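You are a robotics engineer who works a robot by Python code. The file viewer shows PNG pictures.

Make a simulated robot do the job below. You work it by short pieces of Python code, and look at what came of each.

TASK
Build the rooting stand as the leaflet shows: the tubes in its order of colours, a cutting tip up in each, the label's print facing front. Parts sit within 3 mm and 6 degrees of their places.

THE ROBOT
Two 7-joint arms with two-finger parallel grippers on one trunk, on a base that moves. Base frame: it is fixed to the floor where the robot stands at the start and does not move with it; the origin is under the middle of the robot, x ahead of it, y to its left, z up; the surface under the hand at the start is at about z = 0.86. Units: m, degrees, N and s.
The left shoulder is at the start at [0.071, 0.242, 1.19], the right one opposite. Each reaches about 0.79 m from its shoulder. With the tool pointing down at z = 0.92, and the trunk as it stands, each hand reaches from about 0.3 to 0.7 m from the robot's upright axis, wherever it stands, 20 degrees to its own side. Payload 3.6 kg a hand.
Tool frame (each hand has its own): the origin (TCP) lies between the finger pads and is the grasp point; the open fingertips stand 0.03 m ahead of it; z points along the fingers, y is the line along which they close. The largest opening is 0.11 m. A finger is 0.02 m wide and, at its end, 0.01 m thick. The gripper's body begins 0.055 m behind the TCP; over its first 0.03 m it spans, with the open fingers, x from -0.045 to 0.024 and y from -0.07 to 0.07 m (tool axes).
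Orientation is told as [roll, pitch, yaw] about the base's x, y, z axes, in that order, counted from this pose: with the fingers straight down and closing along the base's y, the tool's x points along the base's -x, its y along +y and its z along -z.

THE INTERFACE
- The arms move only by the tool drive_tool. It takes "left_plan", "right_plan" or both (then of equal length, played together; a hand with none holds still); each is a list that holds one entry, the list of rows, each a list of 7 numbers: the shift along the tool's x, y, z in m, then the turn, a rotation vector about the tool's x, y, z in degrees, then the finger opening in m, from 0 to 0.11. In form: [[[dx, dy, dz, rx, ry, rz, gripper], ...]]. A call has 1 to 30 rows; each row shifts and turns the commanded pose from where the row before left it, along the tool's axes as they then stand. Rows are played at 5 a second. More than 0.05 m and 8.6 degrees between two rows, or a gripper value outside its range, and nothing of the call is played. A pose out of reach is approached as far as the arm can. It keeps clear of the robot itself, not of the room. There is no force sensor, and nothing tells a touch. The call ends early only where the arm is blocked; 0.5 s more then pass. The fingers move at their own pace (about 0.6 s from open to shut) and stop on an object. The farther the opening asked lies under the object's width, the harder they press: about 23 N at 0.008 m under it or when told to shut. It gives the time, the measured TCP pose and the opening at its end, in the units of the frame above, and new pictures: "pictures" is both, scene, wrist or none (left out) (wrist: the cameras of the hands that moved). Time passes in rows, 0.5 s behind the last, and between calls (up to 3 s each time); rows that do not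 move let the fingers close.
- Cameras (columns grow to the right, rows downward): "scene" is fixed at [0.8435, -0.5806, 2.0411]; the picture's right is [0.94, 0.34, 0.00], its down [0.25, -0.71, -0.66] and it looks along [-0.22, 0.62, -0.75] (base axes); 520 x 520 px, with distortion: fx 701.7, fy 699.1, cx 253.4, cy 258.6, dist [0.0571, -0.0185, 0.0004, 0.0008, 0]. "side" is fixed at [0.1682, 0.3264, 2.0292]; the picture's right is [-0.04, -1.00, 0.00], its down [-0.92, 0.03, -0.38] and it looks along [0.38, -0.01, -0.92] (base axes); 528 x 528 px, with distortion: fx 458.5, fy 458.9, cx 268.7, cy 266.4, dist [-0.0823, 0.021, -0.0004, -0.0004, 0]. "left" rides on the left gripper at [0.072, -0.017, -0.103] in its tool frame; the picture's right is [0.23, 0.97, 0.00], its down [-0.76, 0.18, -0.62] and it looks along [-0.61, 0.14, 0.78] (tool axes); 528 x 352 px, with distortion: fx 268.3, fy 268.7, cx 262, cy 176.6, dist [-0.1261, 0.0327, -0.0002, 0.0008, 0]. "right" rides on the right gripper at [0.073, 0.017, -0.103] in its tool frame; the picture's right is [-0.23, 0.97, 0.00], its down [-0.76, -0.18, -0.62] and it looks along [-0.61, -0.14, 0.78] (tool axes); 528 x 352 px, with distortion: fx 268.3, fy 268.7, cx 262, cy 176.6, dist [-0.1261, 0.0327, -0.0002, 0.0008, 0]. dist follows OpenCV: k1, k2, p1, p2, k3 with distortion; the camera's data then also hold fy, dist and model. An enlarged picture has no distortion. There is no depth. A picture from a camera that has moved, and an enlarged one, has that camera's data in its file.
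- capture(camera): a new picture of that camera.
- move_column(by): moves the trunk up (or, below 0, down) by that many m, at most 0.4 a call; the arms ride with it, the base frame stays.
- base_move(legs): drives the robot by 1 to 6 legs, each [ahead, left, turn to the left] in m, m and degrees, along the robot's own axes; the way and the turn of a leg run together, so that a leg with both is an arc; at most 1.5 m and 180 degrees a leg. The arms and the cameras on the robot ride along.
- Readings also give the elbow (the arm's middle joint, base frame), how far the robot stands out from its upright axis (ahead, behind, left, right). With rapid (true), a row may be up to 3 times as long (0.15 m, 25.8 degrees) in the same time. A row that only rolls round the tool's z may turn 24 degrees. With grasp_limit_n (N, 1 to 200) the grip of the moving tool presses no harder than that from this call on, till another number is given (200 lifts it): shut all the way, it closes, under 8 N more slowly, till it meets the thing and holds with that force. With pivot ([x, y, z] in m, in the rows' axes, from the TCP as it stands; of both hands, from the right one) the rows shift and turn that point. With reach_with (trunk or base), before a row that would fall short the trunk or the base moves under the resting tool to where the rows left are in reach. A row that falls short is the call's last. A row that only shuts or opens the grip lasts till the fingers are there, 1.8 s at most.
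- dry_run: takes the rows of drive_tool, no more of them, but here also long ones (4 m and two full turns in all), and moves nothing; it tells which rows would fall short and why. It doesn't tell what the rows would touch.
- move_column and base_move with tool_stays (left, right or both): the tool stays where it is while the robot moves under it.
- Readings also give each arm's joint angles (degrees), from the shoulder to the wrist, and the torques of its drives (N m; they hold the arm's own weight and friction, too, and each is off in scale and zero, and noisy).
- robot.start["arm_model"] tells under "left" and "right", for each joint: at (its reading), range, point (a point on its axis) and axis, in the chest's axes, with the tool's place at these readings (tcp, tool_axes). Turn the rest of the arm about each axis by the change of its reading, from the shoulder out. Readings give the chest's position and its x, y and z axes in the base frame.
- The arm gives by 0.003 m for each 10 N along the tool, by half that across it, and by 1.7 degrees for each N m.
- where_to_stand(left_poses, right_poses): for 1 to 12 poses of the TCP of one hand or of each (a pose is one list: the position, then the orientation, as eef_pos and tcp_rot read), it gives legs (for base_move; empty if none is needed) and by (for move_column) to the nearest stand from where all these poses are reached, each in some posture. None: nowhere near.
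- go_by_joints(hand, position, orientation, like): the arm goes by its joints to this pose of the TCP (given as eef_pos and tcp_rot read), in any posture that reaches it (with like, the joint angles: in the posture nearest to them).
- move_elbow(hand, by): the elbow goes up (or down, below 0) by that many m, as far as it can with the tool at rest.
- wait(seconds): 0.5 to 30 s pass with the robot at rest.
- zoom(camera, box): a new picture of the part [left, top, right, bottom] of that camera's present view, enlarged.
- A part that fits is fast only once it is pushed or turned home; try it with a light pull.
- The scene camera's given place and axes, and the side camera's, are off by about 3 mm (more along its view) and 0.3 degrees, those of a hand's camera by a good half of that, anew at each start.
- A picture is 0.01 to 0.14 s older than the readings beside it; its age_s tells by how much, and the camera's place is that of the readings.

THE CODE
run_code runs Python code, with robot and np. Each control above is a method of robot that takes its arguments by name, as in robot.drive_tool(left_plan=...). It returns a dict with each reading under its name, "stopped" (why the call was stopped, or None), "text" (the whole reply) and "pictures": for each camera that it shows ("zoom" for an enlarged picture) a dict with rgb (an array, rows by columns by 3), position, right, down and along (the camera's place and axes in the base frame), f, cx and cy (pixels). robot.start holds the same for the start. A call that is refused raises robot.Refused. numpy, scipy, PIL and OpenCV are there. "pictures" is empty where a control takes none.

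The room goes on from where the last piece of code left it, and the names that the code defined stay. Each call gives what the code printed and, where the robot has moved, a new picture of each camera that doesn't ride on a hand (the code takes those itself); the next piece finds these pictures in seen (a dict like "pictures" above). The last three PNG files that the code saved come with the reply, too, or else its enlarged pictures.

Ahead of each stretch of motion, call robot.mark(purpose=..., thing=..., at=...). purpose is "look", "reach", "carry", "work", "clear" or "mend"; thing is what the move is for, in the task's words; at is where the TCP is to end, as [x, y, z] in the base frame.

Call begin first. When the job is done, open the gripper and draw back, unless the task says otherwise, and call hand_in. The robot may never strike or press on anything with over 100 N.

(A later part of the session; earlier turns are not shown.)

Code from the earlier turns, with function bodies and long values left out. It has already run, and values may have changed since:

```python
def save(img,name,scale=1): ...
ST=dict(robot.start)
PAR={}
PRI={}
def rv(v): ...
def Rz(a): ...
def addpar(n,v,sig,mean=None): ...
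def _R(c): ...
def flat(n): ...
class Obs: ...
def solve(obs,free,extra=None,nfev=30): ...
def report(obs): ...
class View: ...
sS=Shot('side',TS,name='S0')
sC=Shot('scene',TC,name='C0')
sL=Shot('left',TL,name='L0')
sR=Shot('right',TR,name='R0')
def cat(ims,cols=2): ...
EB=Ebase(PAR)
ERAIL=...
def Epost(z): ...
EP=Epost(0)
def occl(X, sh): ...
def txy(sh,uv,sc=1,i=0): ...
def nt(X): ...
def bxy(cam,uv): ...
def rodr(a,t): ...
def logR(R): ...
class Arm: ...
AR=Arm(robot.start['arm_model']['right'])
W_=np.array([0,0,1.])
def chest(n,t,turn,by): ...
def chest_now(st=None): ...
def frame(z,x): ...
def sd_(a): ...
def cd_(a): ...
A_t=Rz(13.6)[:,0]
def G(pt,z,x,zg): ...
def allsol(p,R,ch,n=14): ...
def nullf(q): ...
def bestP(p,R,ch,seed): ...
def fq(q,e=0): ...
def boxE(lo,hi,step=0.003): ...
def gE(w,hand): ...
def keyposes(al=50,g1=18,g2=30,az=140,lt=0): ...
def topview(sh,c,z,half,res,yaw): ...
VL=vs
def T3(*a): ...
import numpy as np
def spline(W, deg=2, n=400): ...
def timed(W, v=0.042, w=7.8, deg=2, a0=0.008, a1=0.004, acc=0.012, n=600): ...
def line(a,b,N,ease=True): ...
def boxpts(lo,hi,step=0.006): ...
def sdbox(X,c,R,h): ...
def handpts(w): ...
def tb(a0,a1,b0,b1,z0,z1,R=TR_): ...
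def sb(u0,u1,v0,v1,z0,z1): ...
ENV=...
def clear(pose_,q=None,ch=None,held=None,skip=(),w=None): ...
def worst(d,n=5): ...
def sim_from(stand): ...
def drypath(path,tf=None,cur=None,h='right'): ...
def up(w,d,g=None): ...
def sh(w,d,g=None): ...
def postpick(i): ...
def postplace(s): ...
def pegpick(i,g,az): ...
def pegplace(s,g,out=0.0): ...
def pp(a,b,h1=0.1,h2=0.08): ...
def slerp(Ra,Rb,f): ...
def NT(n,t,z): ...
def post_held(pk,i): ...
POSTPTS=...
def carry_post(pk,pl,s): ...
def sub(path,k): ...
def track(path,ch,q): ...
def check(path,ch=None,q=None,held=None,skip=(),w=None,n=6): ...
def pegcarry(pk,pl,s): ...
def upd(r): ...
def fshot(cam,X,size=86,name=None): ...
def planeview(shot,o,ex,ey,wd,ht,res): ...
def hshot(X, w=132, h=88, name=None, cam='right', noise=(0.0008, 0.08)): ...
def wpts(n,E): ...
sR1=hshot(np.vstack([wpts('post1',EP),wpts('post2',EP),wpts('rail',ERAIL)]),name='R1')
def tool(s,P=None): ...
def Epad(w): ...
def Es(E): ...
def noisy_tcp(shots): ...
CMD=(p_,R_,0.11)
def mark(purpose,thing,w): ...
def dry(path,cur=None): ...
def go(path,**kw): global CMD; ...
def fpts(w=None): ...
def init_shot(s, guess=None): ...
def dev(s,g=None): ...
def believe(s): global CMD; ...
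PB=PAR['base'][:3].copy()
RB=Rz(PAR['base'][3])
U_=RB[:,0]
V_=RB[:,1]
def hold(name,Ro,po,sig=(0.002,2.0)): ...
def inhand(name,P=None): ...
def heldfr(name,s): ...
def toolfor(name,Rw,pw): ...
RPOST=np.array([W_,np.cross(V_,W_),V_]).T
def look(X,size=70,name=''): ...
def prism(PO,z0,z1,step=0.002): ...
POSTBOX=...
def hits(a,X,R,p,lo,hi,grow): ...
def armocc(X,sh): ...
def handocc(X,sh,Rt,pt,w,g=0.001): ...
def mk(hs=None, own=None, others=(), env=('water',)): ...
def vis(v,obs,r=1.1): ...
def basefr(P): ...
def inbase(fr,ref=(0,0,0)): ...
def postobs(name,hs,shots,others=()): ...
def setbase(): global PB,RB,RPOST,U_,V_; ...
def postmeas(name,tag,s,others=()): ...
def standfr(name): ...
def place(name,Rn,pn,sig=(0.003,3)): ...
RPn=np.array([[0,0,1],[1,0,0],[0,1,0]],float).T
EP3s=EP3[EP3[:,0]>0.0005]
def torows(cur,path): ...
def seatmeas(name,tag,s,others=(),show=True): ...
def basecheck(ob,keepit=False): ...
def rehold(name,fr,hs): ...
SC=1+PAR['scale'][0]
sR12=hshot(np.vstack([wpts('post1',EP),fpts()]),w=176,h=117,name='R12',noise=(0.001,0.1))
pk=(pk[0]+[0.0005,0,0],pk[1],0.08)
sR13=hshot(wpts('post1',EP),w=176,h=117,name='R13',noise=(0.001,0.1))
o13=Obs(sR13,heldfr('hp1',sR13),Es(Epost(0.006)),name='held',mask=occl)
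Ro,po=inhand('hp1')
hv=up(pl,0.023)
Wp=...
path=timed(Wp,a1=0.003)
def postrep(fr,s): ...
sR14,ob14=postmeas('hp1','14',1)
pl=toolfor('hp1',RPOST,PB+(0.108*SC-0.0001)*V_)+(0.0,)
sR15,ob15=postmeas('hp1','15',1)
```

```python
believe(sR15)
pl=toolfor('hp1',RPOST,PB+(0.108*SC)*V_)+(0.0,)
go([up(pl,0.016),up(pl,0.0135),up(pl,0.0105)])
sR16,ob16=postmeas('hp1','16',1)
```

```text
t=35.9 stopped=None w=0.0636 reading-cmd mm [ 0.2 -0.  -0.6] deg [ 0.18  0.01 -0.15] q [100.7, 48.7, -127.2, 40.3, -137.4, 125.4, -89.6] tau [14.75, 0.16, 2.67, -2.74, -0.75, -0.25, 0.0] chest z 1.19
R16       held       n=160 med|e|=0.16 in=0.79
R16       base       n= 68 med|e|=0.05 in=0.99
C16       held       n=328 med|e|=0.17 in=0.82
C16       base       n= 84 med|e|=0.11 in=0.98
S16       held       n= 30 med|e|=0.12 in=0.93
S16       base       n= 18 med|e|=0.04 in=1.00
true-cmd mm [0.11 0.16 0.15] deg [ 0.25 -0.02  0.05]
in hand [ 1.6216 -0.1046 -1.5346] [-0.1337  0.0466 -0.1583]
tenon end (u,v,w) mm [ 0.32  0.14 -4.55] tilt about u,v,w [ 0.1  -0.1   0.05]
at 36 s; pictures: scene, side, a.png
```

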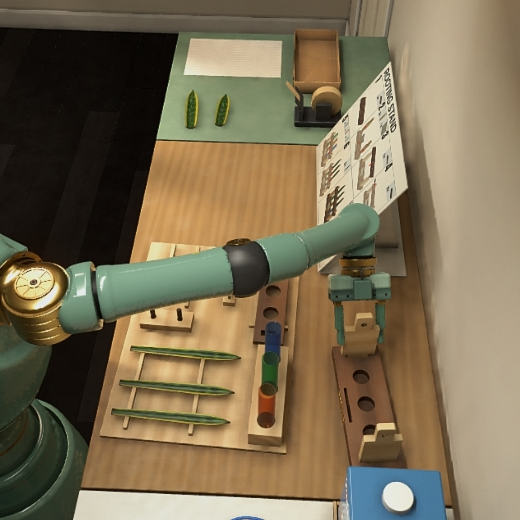

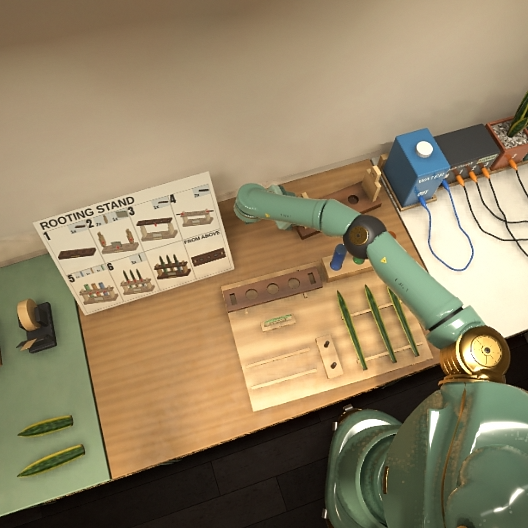

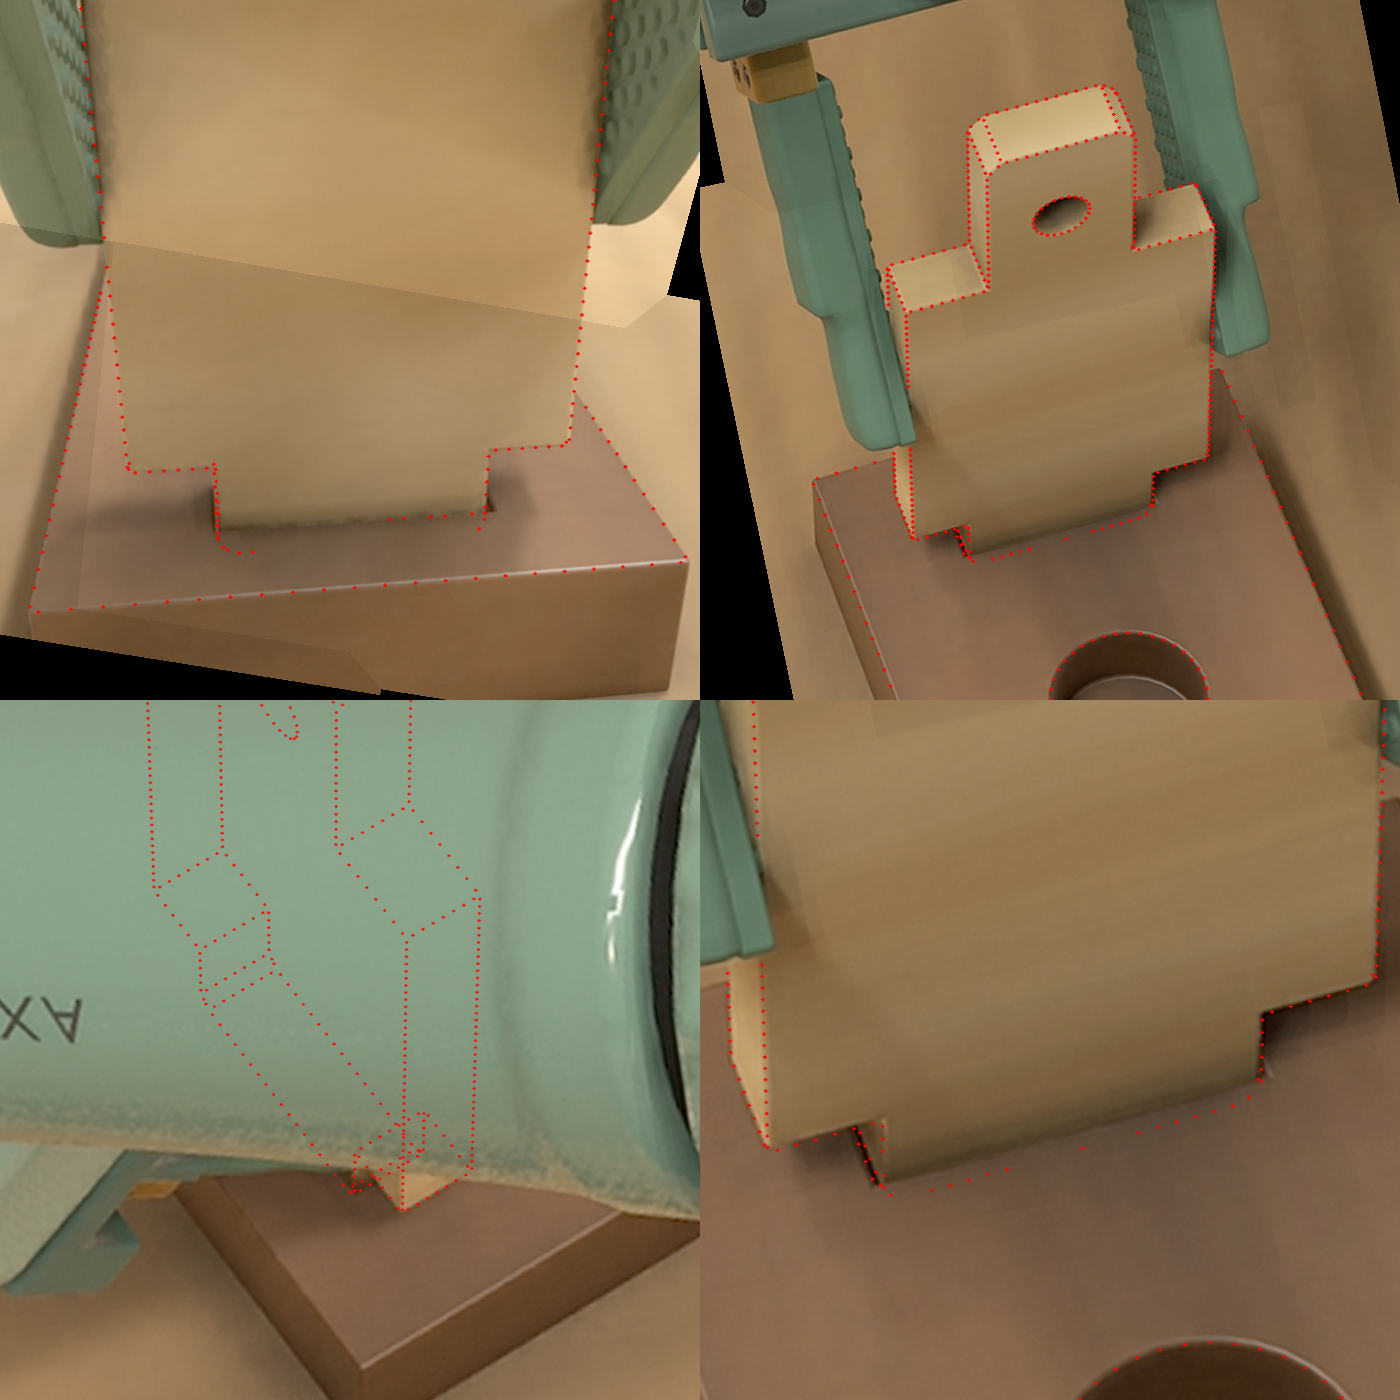

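```python
believe(sR16)
pl=toolfor('hp1',RPOST,PB+(0.108*SC-0.0001)*V_+0.0002*U_+0.0006*W_)+(0.0,)
prs=sh(pl,-0.0011*V_-0.0038*W_)
mark('work','post',pl); go(line(CMD,pl,2)+line(pl,prs,2))
place('lpost',RPn,[0,0.108*SC,0]); PAR['lpost'][2]=0.0007
sR17,ob17=seatmeas('lpost','17',1)
```

```text
t=37.0 stopped=None w=0.0636 reading-cmd mm [-1.1  2.1  3.2] deg [-0.21 -0.15  0.15] q [98.3, 47.6, -126.3, 37.9, -136.5, 124.1, -89.5] tau [10.51, 0.07, 2.1, -1.56, 0.33, -0.06, 0.09] chest z 1.1887
R17       lpost      n=118 med|e|=0.09 in=0.84
R17       base       n= 60 med|e|=0.03 in=1.00
C17       lpost      n=277 med|e|=0.14 in=0.86
C17       base       n=282 med|e|=0.15 in=0.89
S17       lpost      n= 40 med|e|=0.14 in=0.93
S17       base       n=162 med|e|=0.16 in=0.95
true-cmd mm [-1.03  1.45  3.53] deg [-0.18 -0.09  0.21]
lpost [-0.1453  0.4371  0.3191] [-0.1039  0.0168  0.0316]
at 37 s; pictures: scene, side, a.png
```

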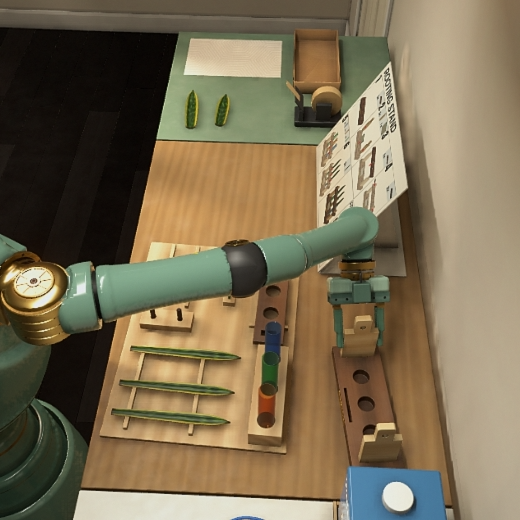

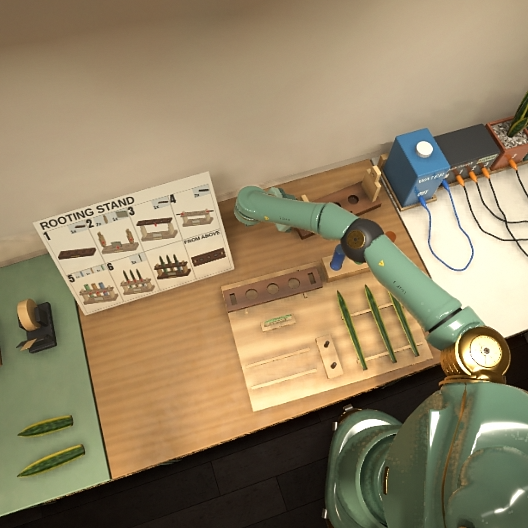

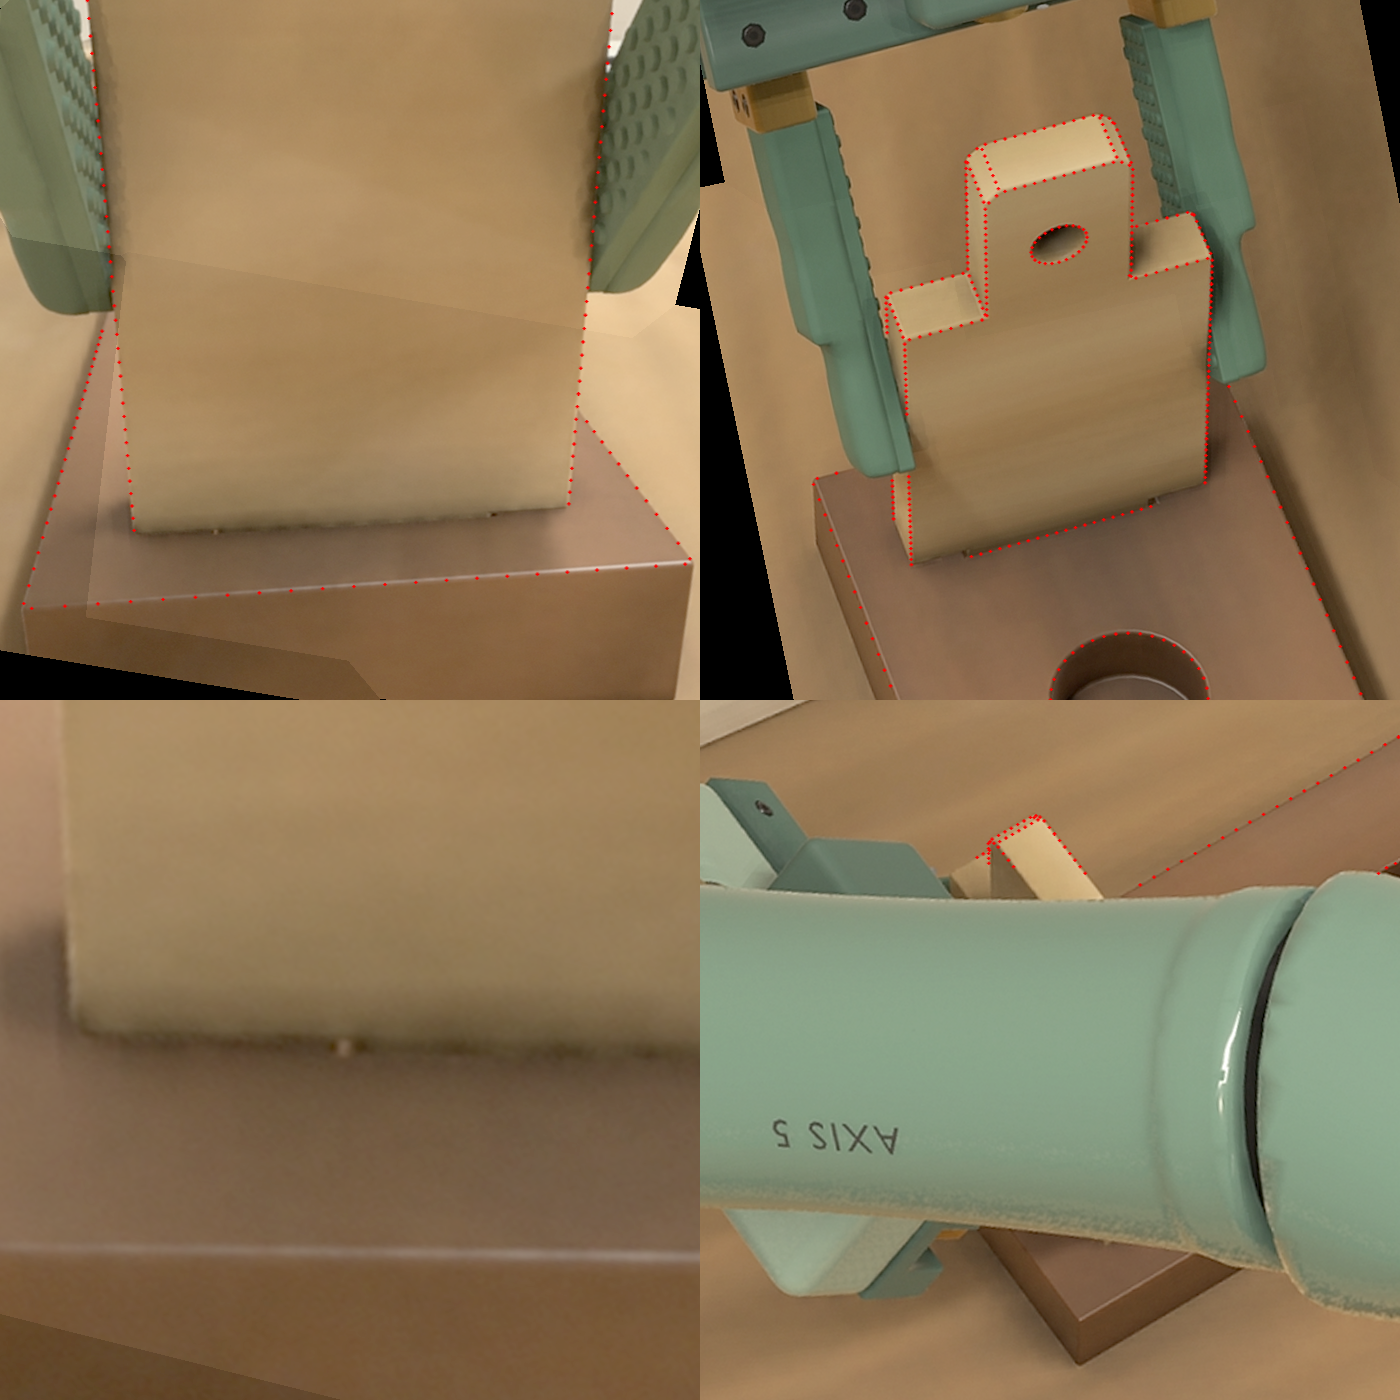

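```python
tg=sh(CMD,0.0068*W_+0.0009*V_)
go(line(CMD,tg,2))
PAR['lpost'][2]=0.002
sR18,ob18=seatmeas('lpost','18',1)
for s in (sR17,sR18): print(((tool(s)[1]-PB)@RB*1e3).round(2))
basecheck(ob18)
```

```text
t=37.8 stopped=None w=0.0636 reading-cmd mm [-0.1  0.9 -0.2] deg [-0.03 -0.07  0.25] q [99.1, 47.9, -126.7, 38.7, -136.7, 124.5, -89.6] tau [14.23, -0.42, 2.38, -3.15, -0.76, -0.2, 0.02] chest z 1.1897
R18       lpost      n=118 med|e|=0.07 in=0.92
R18       base       n= 62 med|e|=0.03 in=1.00
C18       lpost      n=275 med|e|=0.14 in=0.82
C18       base       n=282 med|e|=0.15 in=0.89
S18       lpost      n= 42 med|e|=0.15 in=0.93
S18       base       n=149 med|e|=0.17 in=0.92
true-cmd mm [-0.06  0.63 -0.27] deg [-0.09 -0.06  0.18]
lpost [0.3555 0.1544 3.1823] [-0.0849  0.0693 -0.0601]
[ -0.09 123.7   60.55]
[  0.49 123.46  63.55]
plate shift uvw mm [ 0.03 -0.05  0.06] yaw -0.143
at 38 s; pictures: scene, side, a.png
```

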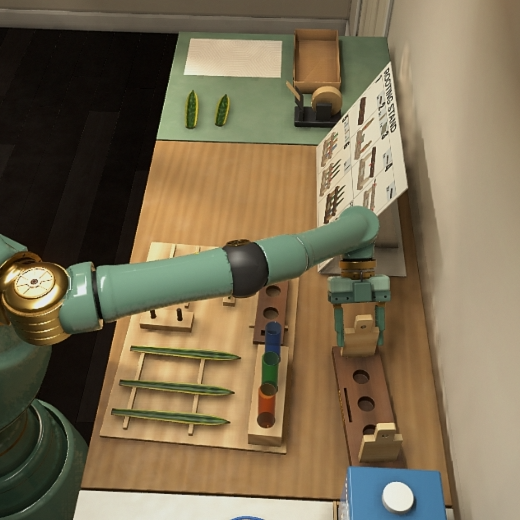

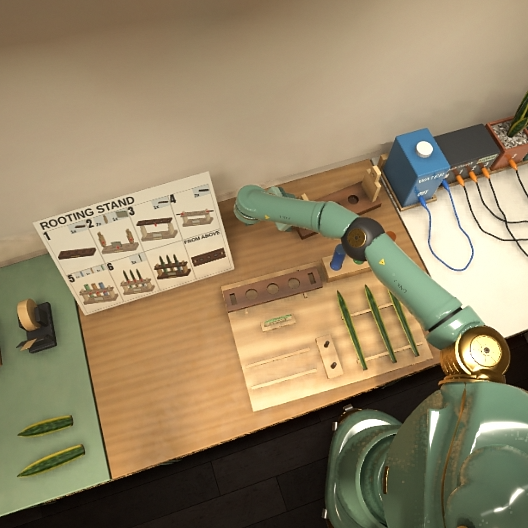

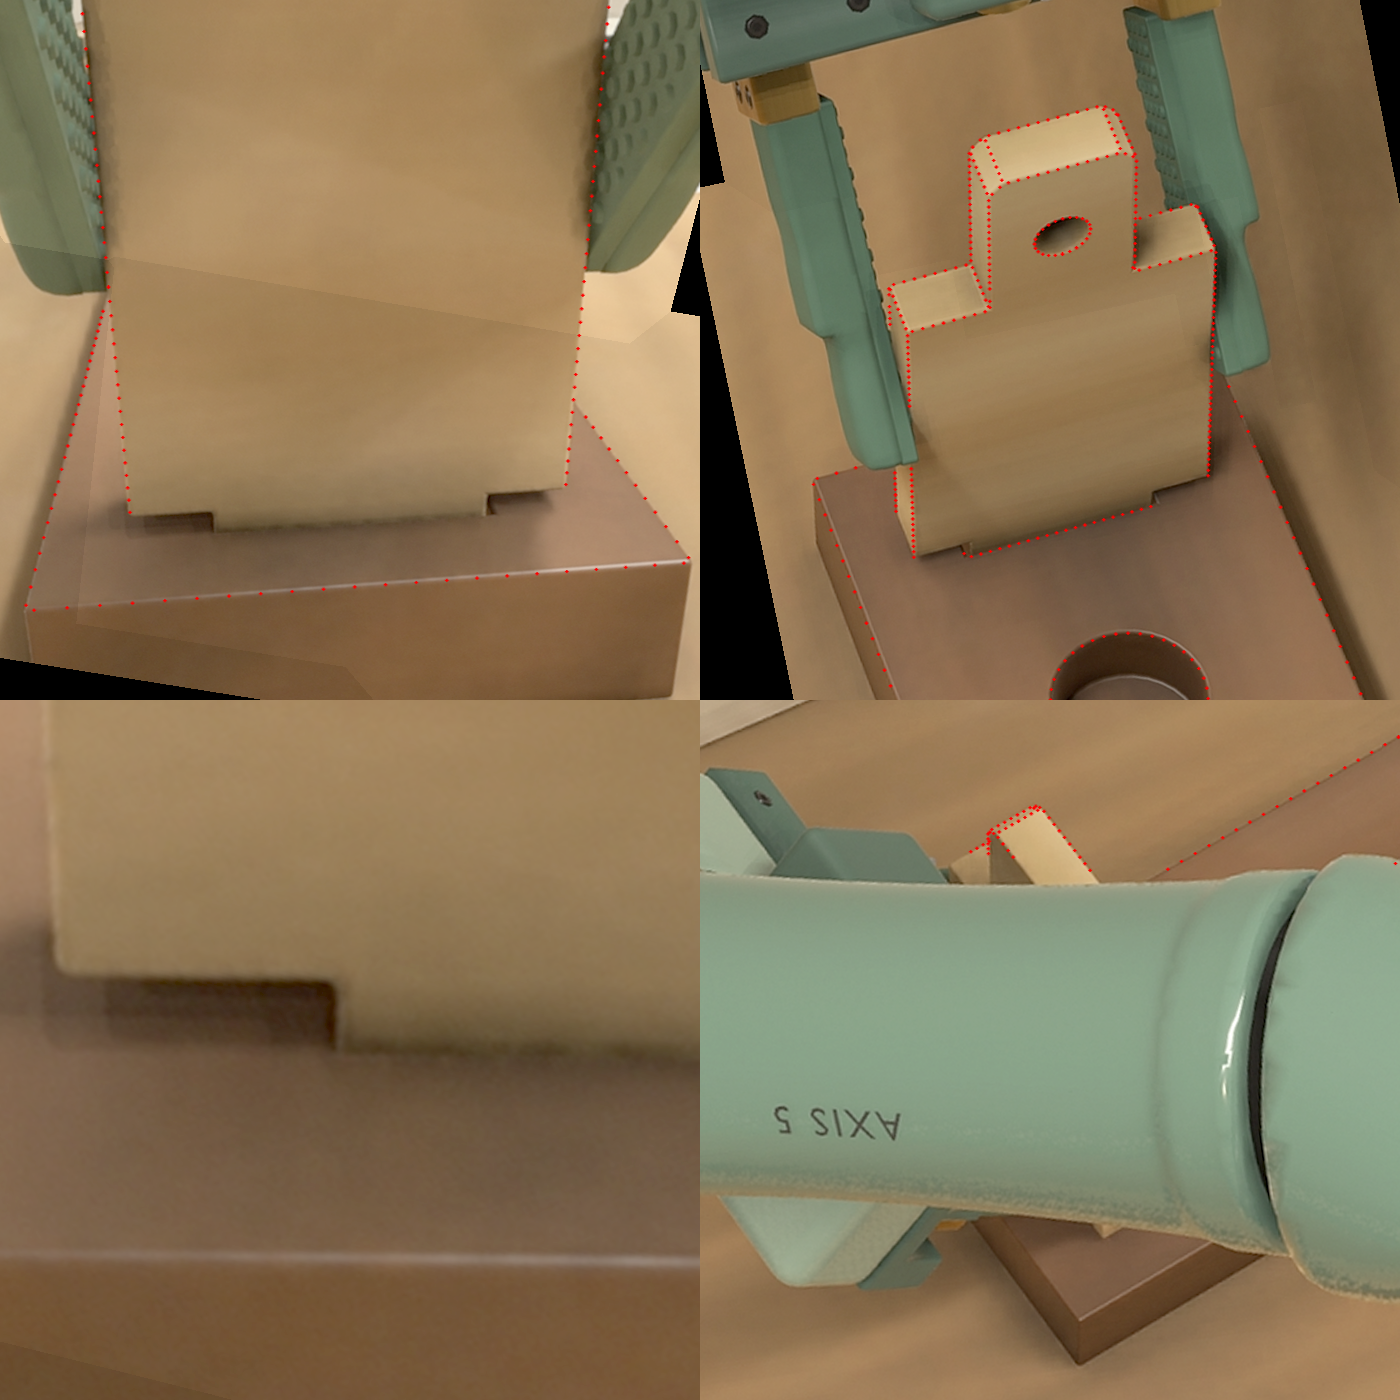

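```python
rehold('hp1b',standfr('lpost'),sR18); believe(sR18)
pl=toolfor('hp1b',RPOST,PB+(0.108*SC-0.0002)*V_+0.0002*U_-0.0002*W_)+(0.0,)
go(line(CMD,pl,2))
PAR['lpost'][2]=0.0003
sR19,ob19=seatmeas('lpost','19',1)
addpar('labdim',[0.07,0.0035,0.045],[0.0004,0.0004,0.004])
def Elab(hvis=None,bottom=False):
    def f(P):
        L,t,H=P['labdim']; h=hvis or H; n=24; E=[]; s=np.linspace(-.47,.47,n); s3=np.array([-.2,0,.2]); sz=np.linspace(0.04,0.96,16)
        for z in ([0,-H] if bottom else [0]):
            for sg in (1,-1):
                E.append(np.c_[np.full(n,sg*t/2),s*L,np.full(n,z),np.tile([0,1,0],(n,1))]); E.append(np.c_[s3*t,np.full(3,sg*L/2),np.full(3,z),np.tile([1,0,0],(3,1))])
        for a in (1,-1):
            for b in (1,-1): E.append(np.c_[np.full(16,a*t/2),np.full(16,b*L/2),-sz*h,np.tile([0,0,1],(16,1))])
        return np.vstack(E)
    return f
LABBOX=[([-.00175,-.035,-.045],[.00175,.035,0])]
X0=np.mean([T3(*a)[0] for a in [[(VL[0],(518,281)),(VL[1],(297,390)),(VL[2],(502,228)),(VL[3],(424,367))],[(VL[1],(377,80)),(VL[2],(153,476))]]],0); print(X0)
addpar('label',np.r_[X0,13.5,0],[.1,.1,.1,10,3])
def labfr(P): d=P['label']; return Rz(d[3])@rv([0,np.radians(d[4]),0]),d[:3]
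def selfmask(fr,Bx):
    def f(X,sh):
        R,p=fr(PAR); ok=occl(X,sh)
        for lo,hi in Bx: ok&=~hits(sh.Rp()[1],X,R,p,lo,hi,-0.0004)
        return ok
    return f
obl=[Obs(s,labfr,Elab(0.032),name='label',mask=selfmask(labfr,LABBOX)) for s in (sS,sC,sL,sR,sR1)]
for rng_ in (0.001,0.0006):
    for o in obl: o.search(rng_,thr=1.5)
    solve(obl,['label','labdim'])
report(obl); print(PAR['label'],PAR['labdim'])
save(cat([vis(View(o.shot,PAR['label'][:3]-0.015*W_,0.045,500).gam(),obl).img for o in obl],3),'b.png')
```

```text
t=38.7 stopped=None w=0.0636 reading-cmd mm [-0.1  1.  -0.3] deg [-0.04  0.02  0.02] q [98.6, 47.8, -126.5, 38.5, -136.6, 124.0, -89.2] tau [13.61, -0.38, 2.64, -2.47, -0.34, 0.05, 0.03] chest z 1.1898
R19       lpost      n=118 med|e|=0.11 in=0.86
R19       base       n= 60 med|e|=0.06 in=1.00
C19       lpost      n=275 med|e|=0.14 in=0.79
C19       base       n=279 med|e|=0.25 in=0.71
S19       lpost      n= 43 med|e|=0.11 in=0.95
S19       base       n=157 med|e|=0.14 in=0.97
true-cmd mm [0.08 0.63 0.47] deg [-0.18  0.15 -0.01]
lpost [0.3916 0.1433 0.4287] [-0.2616  0.1746 -0.0758]
[0.4919 0.2872 0.9153]
S0        label      n= 31 med|e|=0.03 in=0.90
C0        label      n=104 med|e|=0.12 in=0.88
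L0        label      n= 71 med|e|=0.14 in=0.96
R0        label      n= 53 med|e|=0.06 in=1.00
R1        label      n=102 med|e|=0.13 in=0.95
[ 0.4919  0.287   0.9157 13.4614  0.1238] [0.0693 0.0037 0.045 ]
at 39 s; pictures: scene, side, a.png, b.png
```

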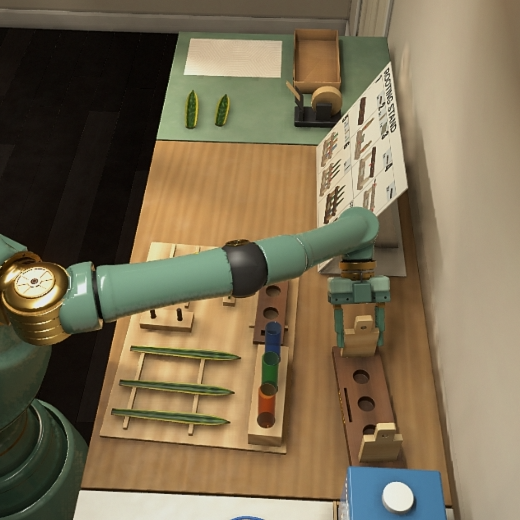

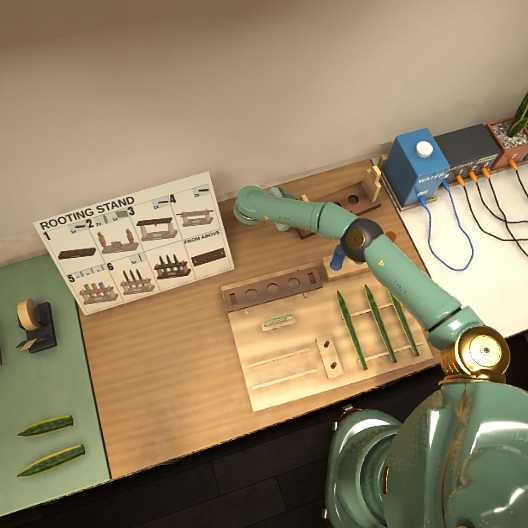

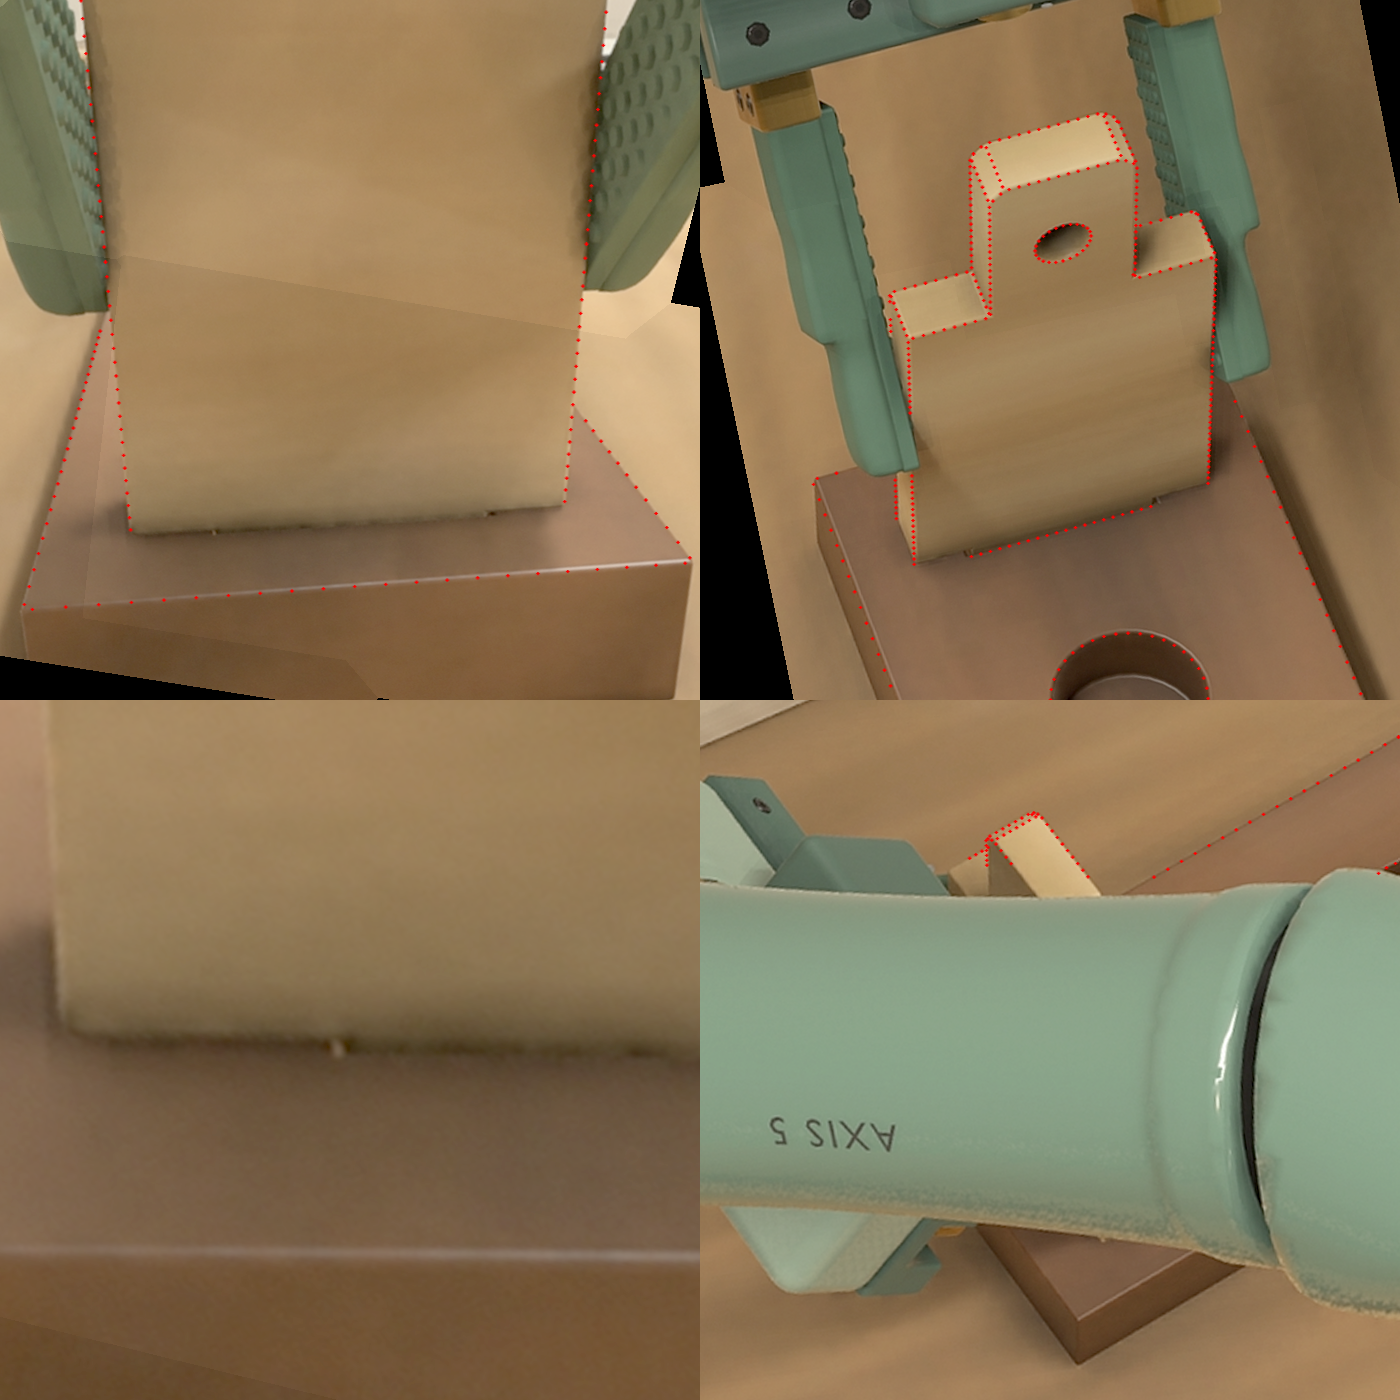

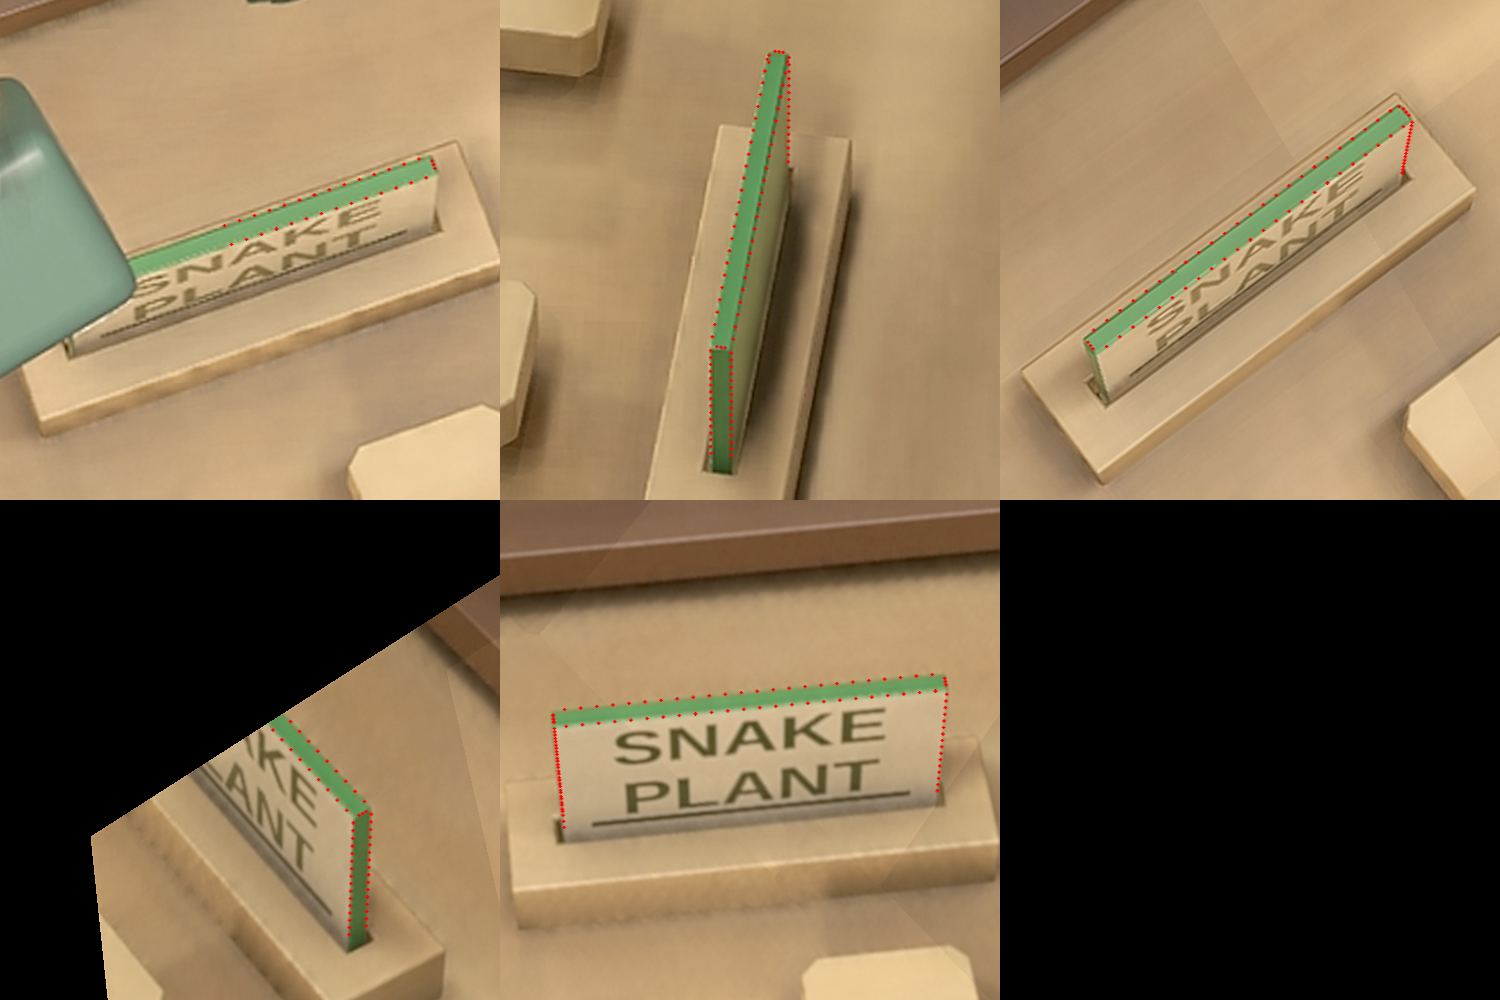

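```python
dsh=PAR['rail'][:3]-np.array([0.5829,0.2984,0.8874]); print(dsh)
for k in list(ENV):
    if k not in('rpost','rpostt'): c_,R_,h_=ENV[k]; ENV[k]=(c_+dsh,R_,h_)
ENV['lpost']=sb(-.032,.032,.102,.114,0,.081); ENV['lpostt']=sb(-.015,.015,.102,.114,.081,.121)
A_t=Rz(13.5)[:,0]; B_t=Rz(13.5)[:,1]
believe(sR19)
pk=G(PAR['label'][:3],-W_,B_t,0.010)+(0.024,); pre=up(pk,0.032)
c0=(CMD[0],CMD[1],0.08); back=sh(c0,0.045*V_+0.04*W_)
Wp=[c0,back,(NT(0.70,0.10,1.04),slerp(c0[1],pre[1],0.45),0.07),(pre[0]+0.05*W_,pre[1],0.024),pre]
path=timed(Wp); check(path,n=8); print(dry([c0]+path))
```

```text
[-0.0007 -0.0018  0.002 ]
rows 15 | clear: finger/lpost 7@1, cam/leaflet 12@3, finger/label 16@14, finger/lpostt 24@2, wrist/leaflet 28@1, arm/leaflet 31@1, small/lpostt 33@0, finger/plate 38@0
   joints: min margin 21 (J3, row 3), max err 0.0000, end [  97   66  -96  110 -124  101  -12] m=34
every row is in reach
at 39 s; pictures: scene, side
```

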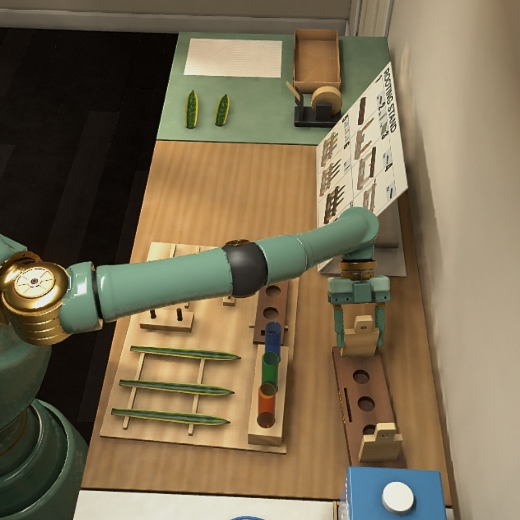

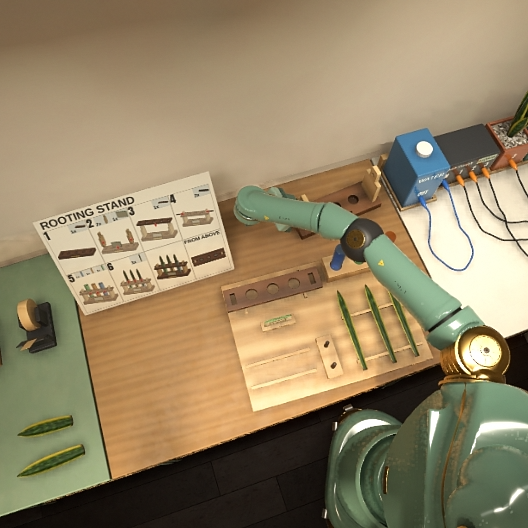

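```python
c0=(CMD[0],CMD[1],0.084)
Wp=[c0,sh(c0,0.018*V_+0.05*W_),(c0[0]+0.025*V_+0.105*W_-0.03*U_,slerp(c0[1],pre[1],0.2),0.084),(pre[0]+0.07*W_+0.04*A_t,pre[1],0.024),pre]
path=timed(Wp); check(path,n=8); print(dry([c0]+path))
```

```text
rows 15 | clear: finger/lpost 8@2, finger/label 16@14, finger/lpostt 16@3, small/lpostt 32@0, wrist/leaflet 33@0, body/lpostt 35@0, arm/leaflet 35@0, cam/leaflet 36@2
   joints: min margin 17 (J3, row 3), max err 0.0000, end [  97   66  -96  110 -124  101  -12] m=34
every row is in reach
at 39 s; pictures: scene, side
```

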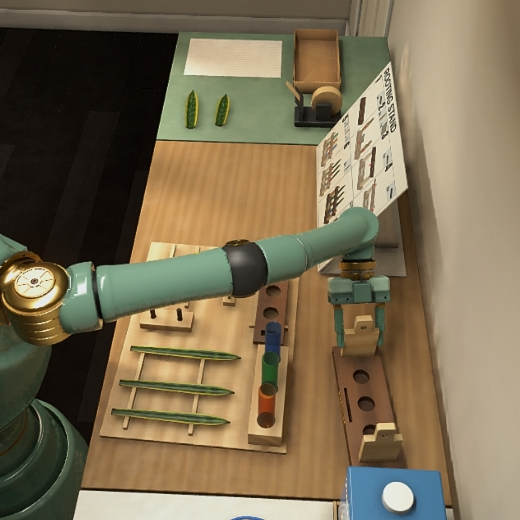

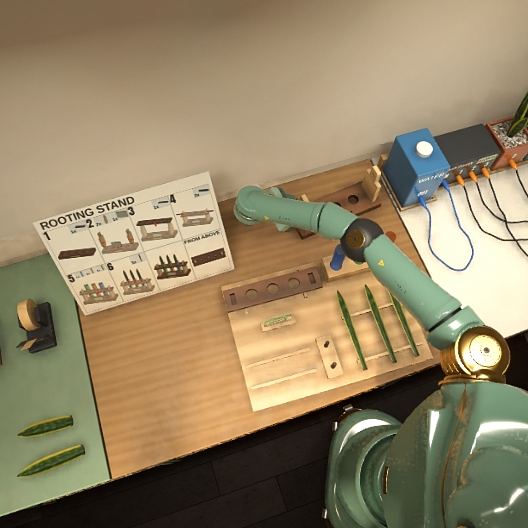

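```python
_check=check
def check(path,held=None,skip=(),w=None,n=6,start=None):
    ch=chest_now(); q=np.radians(ST['right_joint angles']); st=start or (CMD[0],CMD[1],path[0][2])
    Q=track(path,ch,q); best={}; prev=st
    for i,(wp,(qq,e)) in enumerate(zip(path,Q)):
        k_=max(1,int(np.ceil(max(np.linalg.norm(wp[0]-prev[0])/0.008,np.degrees(np.linalg.norm(logR(prev[1].T@wp[1])))/3))))
        for x in line(prev,wp,k_,False):
            for k,v in clear(x,qq,ch,held,skip,w).items():
                if k not in best or v<best[k][0]: best[k]=(v,i)
        prev=wp
    print('rows',len(path),'| clear:',', '.join('%s/%s %.0f@%d'%(k[0],k[1],v[0]*1e3,v[1]) for k,v in sorted(best.items(),key=lambda x:x[1][0])[:n]))
    m=[AR.margin(x[0]) for x in Q]; i=int(np.argmin([x.min() for x in m])); print('   joints: min margin %.0f (J%d, row %d), max err %.4f, end'%(m[i].min(),m[i].argmin()+1,i,max(x[1] for x in Q)),fq(Q[-1][0]))
    return best
Wp=[c0,sh(c0,0.018*V_+0.055*W_),(c0[0]+0.028*V_+0.115*W_-0.015*U_,slerp(c0[1],pre[1],0.15),0.084),(pre[0]+0.075*W_+0.04*A_t,pre[1],0.024),pre]
path=timed(Wp); b=check(path,n=8)
if min(v[0] for v in b.values())>0.007:
    mark('clear','post',c0); go([c0])
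    mark('reach','label',pk); go(path)
```

```text
rows 15 | clear: finger/lpost 9@2, finger/label 16@14, finger/lpostt 18@4, small/lpostt 28@0, wrist/leaflet 33@0, body/lpostt 33@0, cam/leaflet 33@3, arm/leaflet 35@0
   joints: min margin 16 (J3, row 3), max err 0.0000, end [  97   66  -96  110 -124  101  -12] m=34
t=39.2 stopped=None w=0.0844 reading-cmd mm [-0.9 -0.8 -1.3] deg [ 0.05 -0.17  0.03] q [98.5, 47.8, -126.5, 38.5, -136.5, 124.0, -89.3] tau [14.49, 0.48, 2.86, -2.56, -0.63, -0.13, 0.04] chest z 1.1897
t=42.6 stopped=None w=0.0246 reading-cmd mm [-1.3 -1.1 -1.1] deg [-0.05 -0.22  0.1 ] q [94.3, 65.7, -91.9, 109.8, -125.9, 103.1, -12.9] tau [11.09, 0.45, 6.83, 0.25, -0.07, -0.27, 0.0] chest z 1.1886
at 43 s; pictures: scene, side
```

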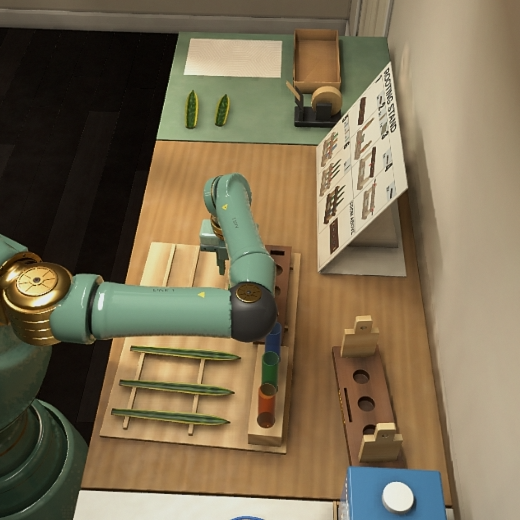

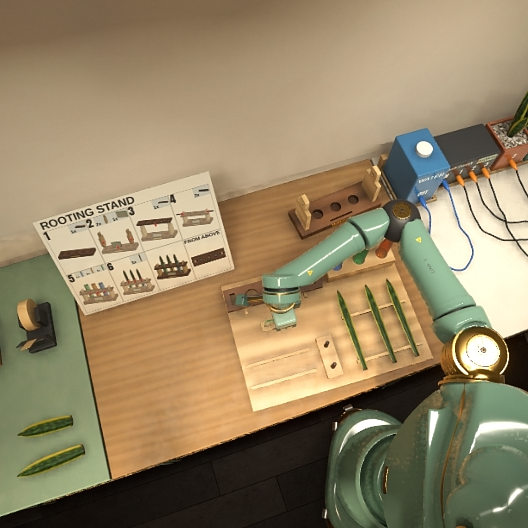

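```python
def standmeas(tag,hs,parts,extra_X=(),free=None,show=True):
    # parts: name -> (edges, boxes); fits the plate and the parts in both fixed cameras
    Xs=[PB+v*V_+w*W_ for v in (-0.108,0,0.108) for w in (0.02,0.10)]+list(extra_X)
    a,b=look(Xs,name=tag); ob=[]; frs={n:standfr(n) for n in parts}
    for s_ in (a,b):
        for n,(E,Bx) in parts.items(): ob.append(Obs(s_,frs[n],E,name=n,mask=mk(hs,(frs[n],Bx),[(frs[m],parts[m][1]) for m in parts if m!=n])))
        ob.append(Obs(s_,basefr,Es(EB),name='base',mask=mk(hs,None,[(frs[m],parts[m][1]) for m in parts])))
    b0=PAR['base'].copy(); PRI['base']=(b0.copy(),np.array([.003,.003,.0001,2]))
    for rng_ in (0.002,0.001,0.0006):
        for o in ob: o.search(rng_,thr=1.5)
        solve(ob,['base']+list(free or parts))
    setbase(); d=PAR['base']-b0; print('plate shift uvw mm',(d[:3]@RB*1e3).round(2),'yaw',d[3].round(3)); report(ob)
    for n in parts: print(n,(PAR[n][:3]*1e3).round(2),np.degrees(PAR[n][3:]).round(2))
    if show: save(cat([vis(View(s_,PB+0.05*W_,0.15,1000).gam(),ob,0.8).img for s_ in (a,b)]),'a.png')
    return a,b,ob
Rl,pl_=labfr(PAR); LP=boxpts(*LABBOX[0])
sR20=hshot(np.vstack([LP@Rl.T+pl_,wpts('rail',ERAIL),fpts()]),w=176,h=117,name='R20',noise=(0.001,0.1)); init_shot(sR20)
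o20=[Obs(sR20,labfr,Elab(0.032),name='label',mask=mk(sR20,(labfr,LABBOX))),Obs(sR20,flat('rail'),Es(ERAIL),name='rail',mask=mk(sR20))]
for rng_ in (0.003,0.0015,0.0007):
    for o in o20: o.search(rng_)
    solve(o20,['n_R20'],noisy_tcp([sR20]))
report(o20); print(dev(sR20))
save(vis(View(sR20,pl_-0.01*W_+0.03*A_t,0.11,900).gam(),o20).img,'b.png')
PARTS={'rpost':(Es(EP3s),POSTBOX),'lpost':(Es(EP3s),POSTBOX)}
sS20,sC20,ob20=standmeas('20',sR20,PARTS)
```

```text
R20       label      n= 72 med|e|=0.14 in=0.99
R20       rail       n=169 med|e|=0.12 in=0.91
true-cmd mm [ 0.28 -1.06 -0.55] deg [-0.06 -0.28 -0.02]
plate shift uvw mm [0.25 0.05 0.02] yaw -0.127
S20       rpost      n=302 med|e|=0.12 in=0.80
S20       lpost      n=300 med|e|=0.15 in=0.96
S20       base       n=356 med|e|=0.14 in=0.99
C20       rpost      n=312 med|e|=0.11 in=0.92
C20       lpost      n=312 med|e|=0.16 in=0.93
C20       base       n=306 med|e|=0.13 in=0.88
rpost [ 0.35 -0.34  0.38] [ 0.05 -0.02 -0.83]
lpost [0.14 0.46 0.46] [ 0.08 -0.13 -0.14]
at 43 s; pictures: b.png, a.png
```

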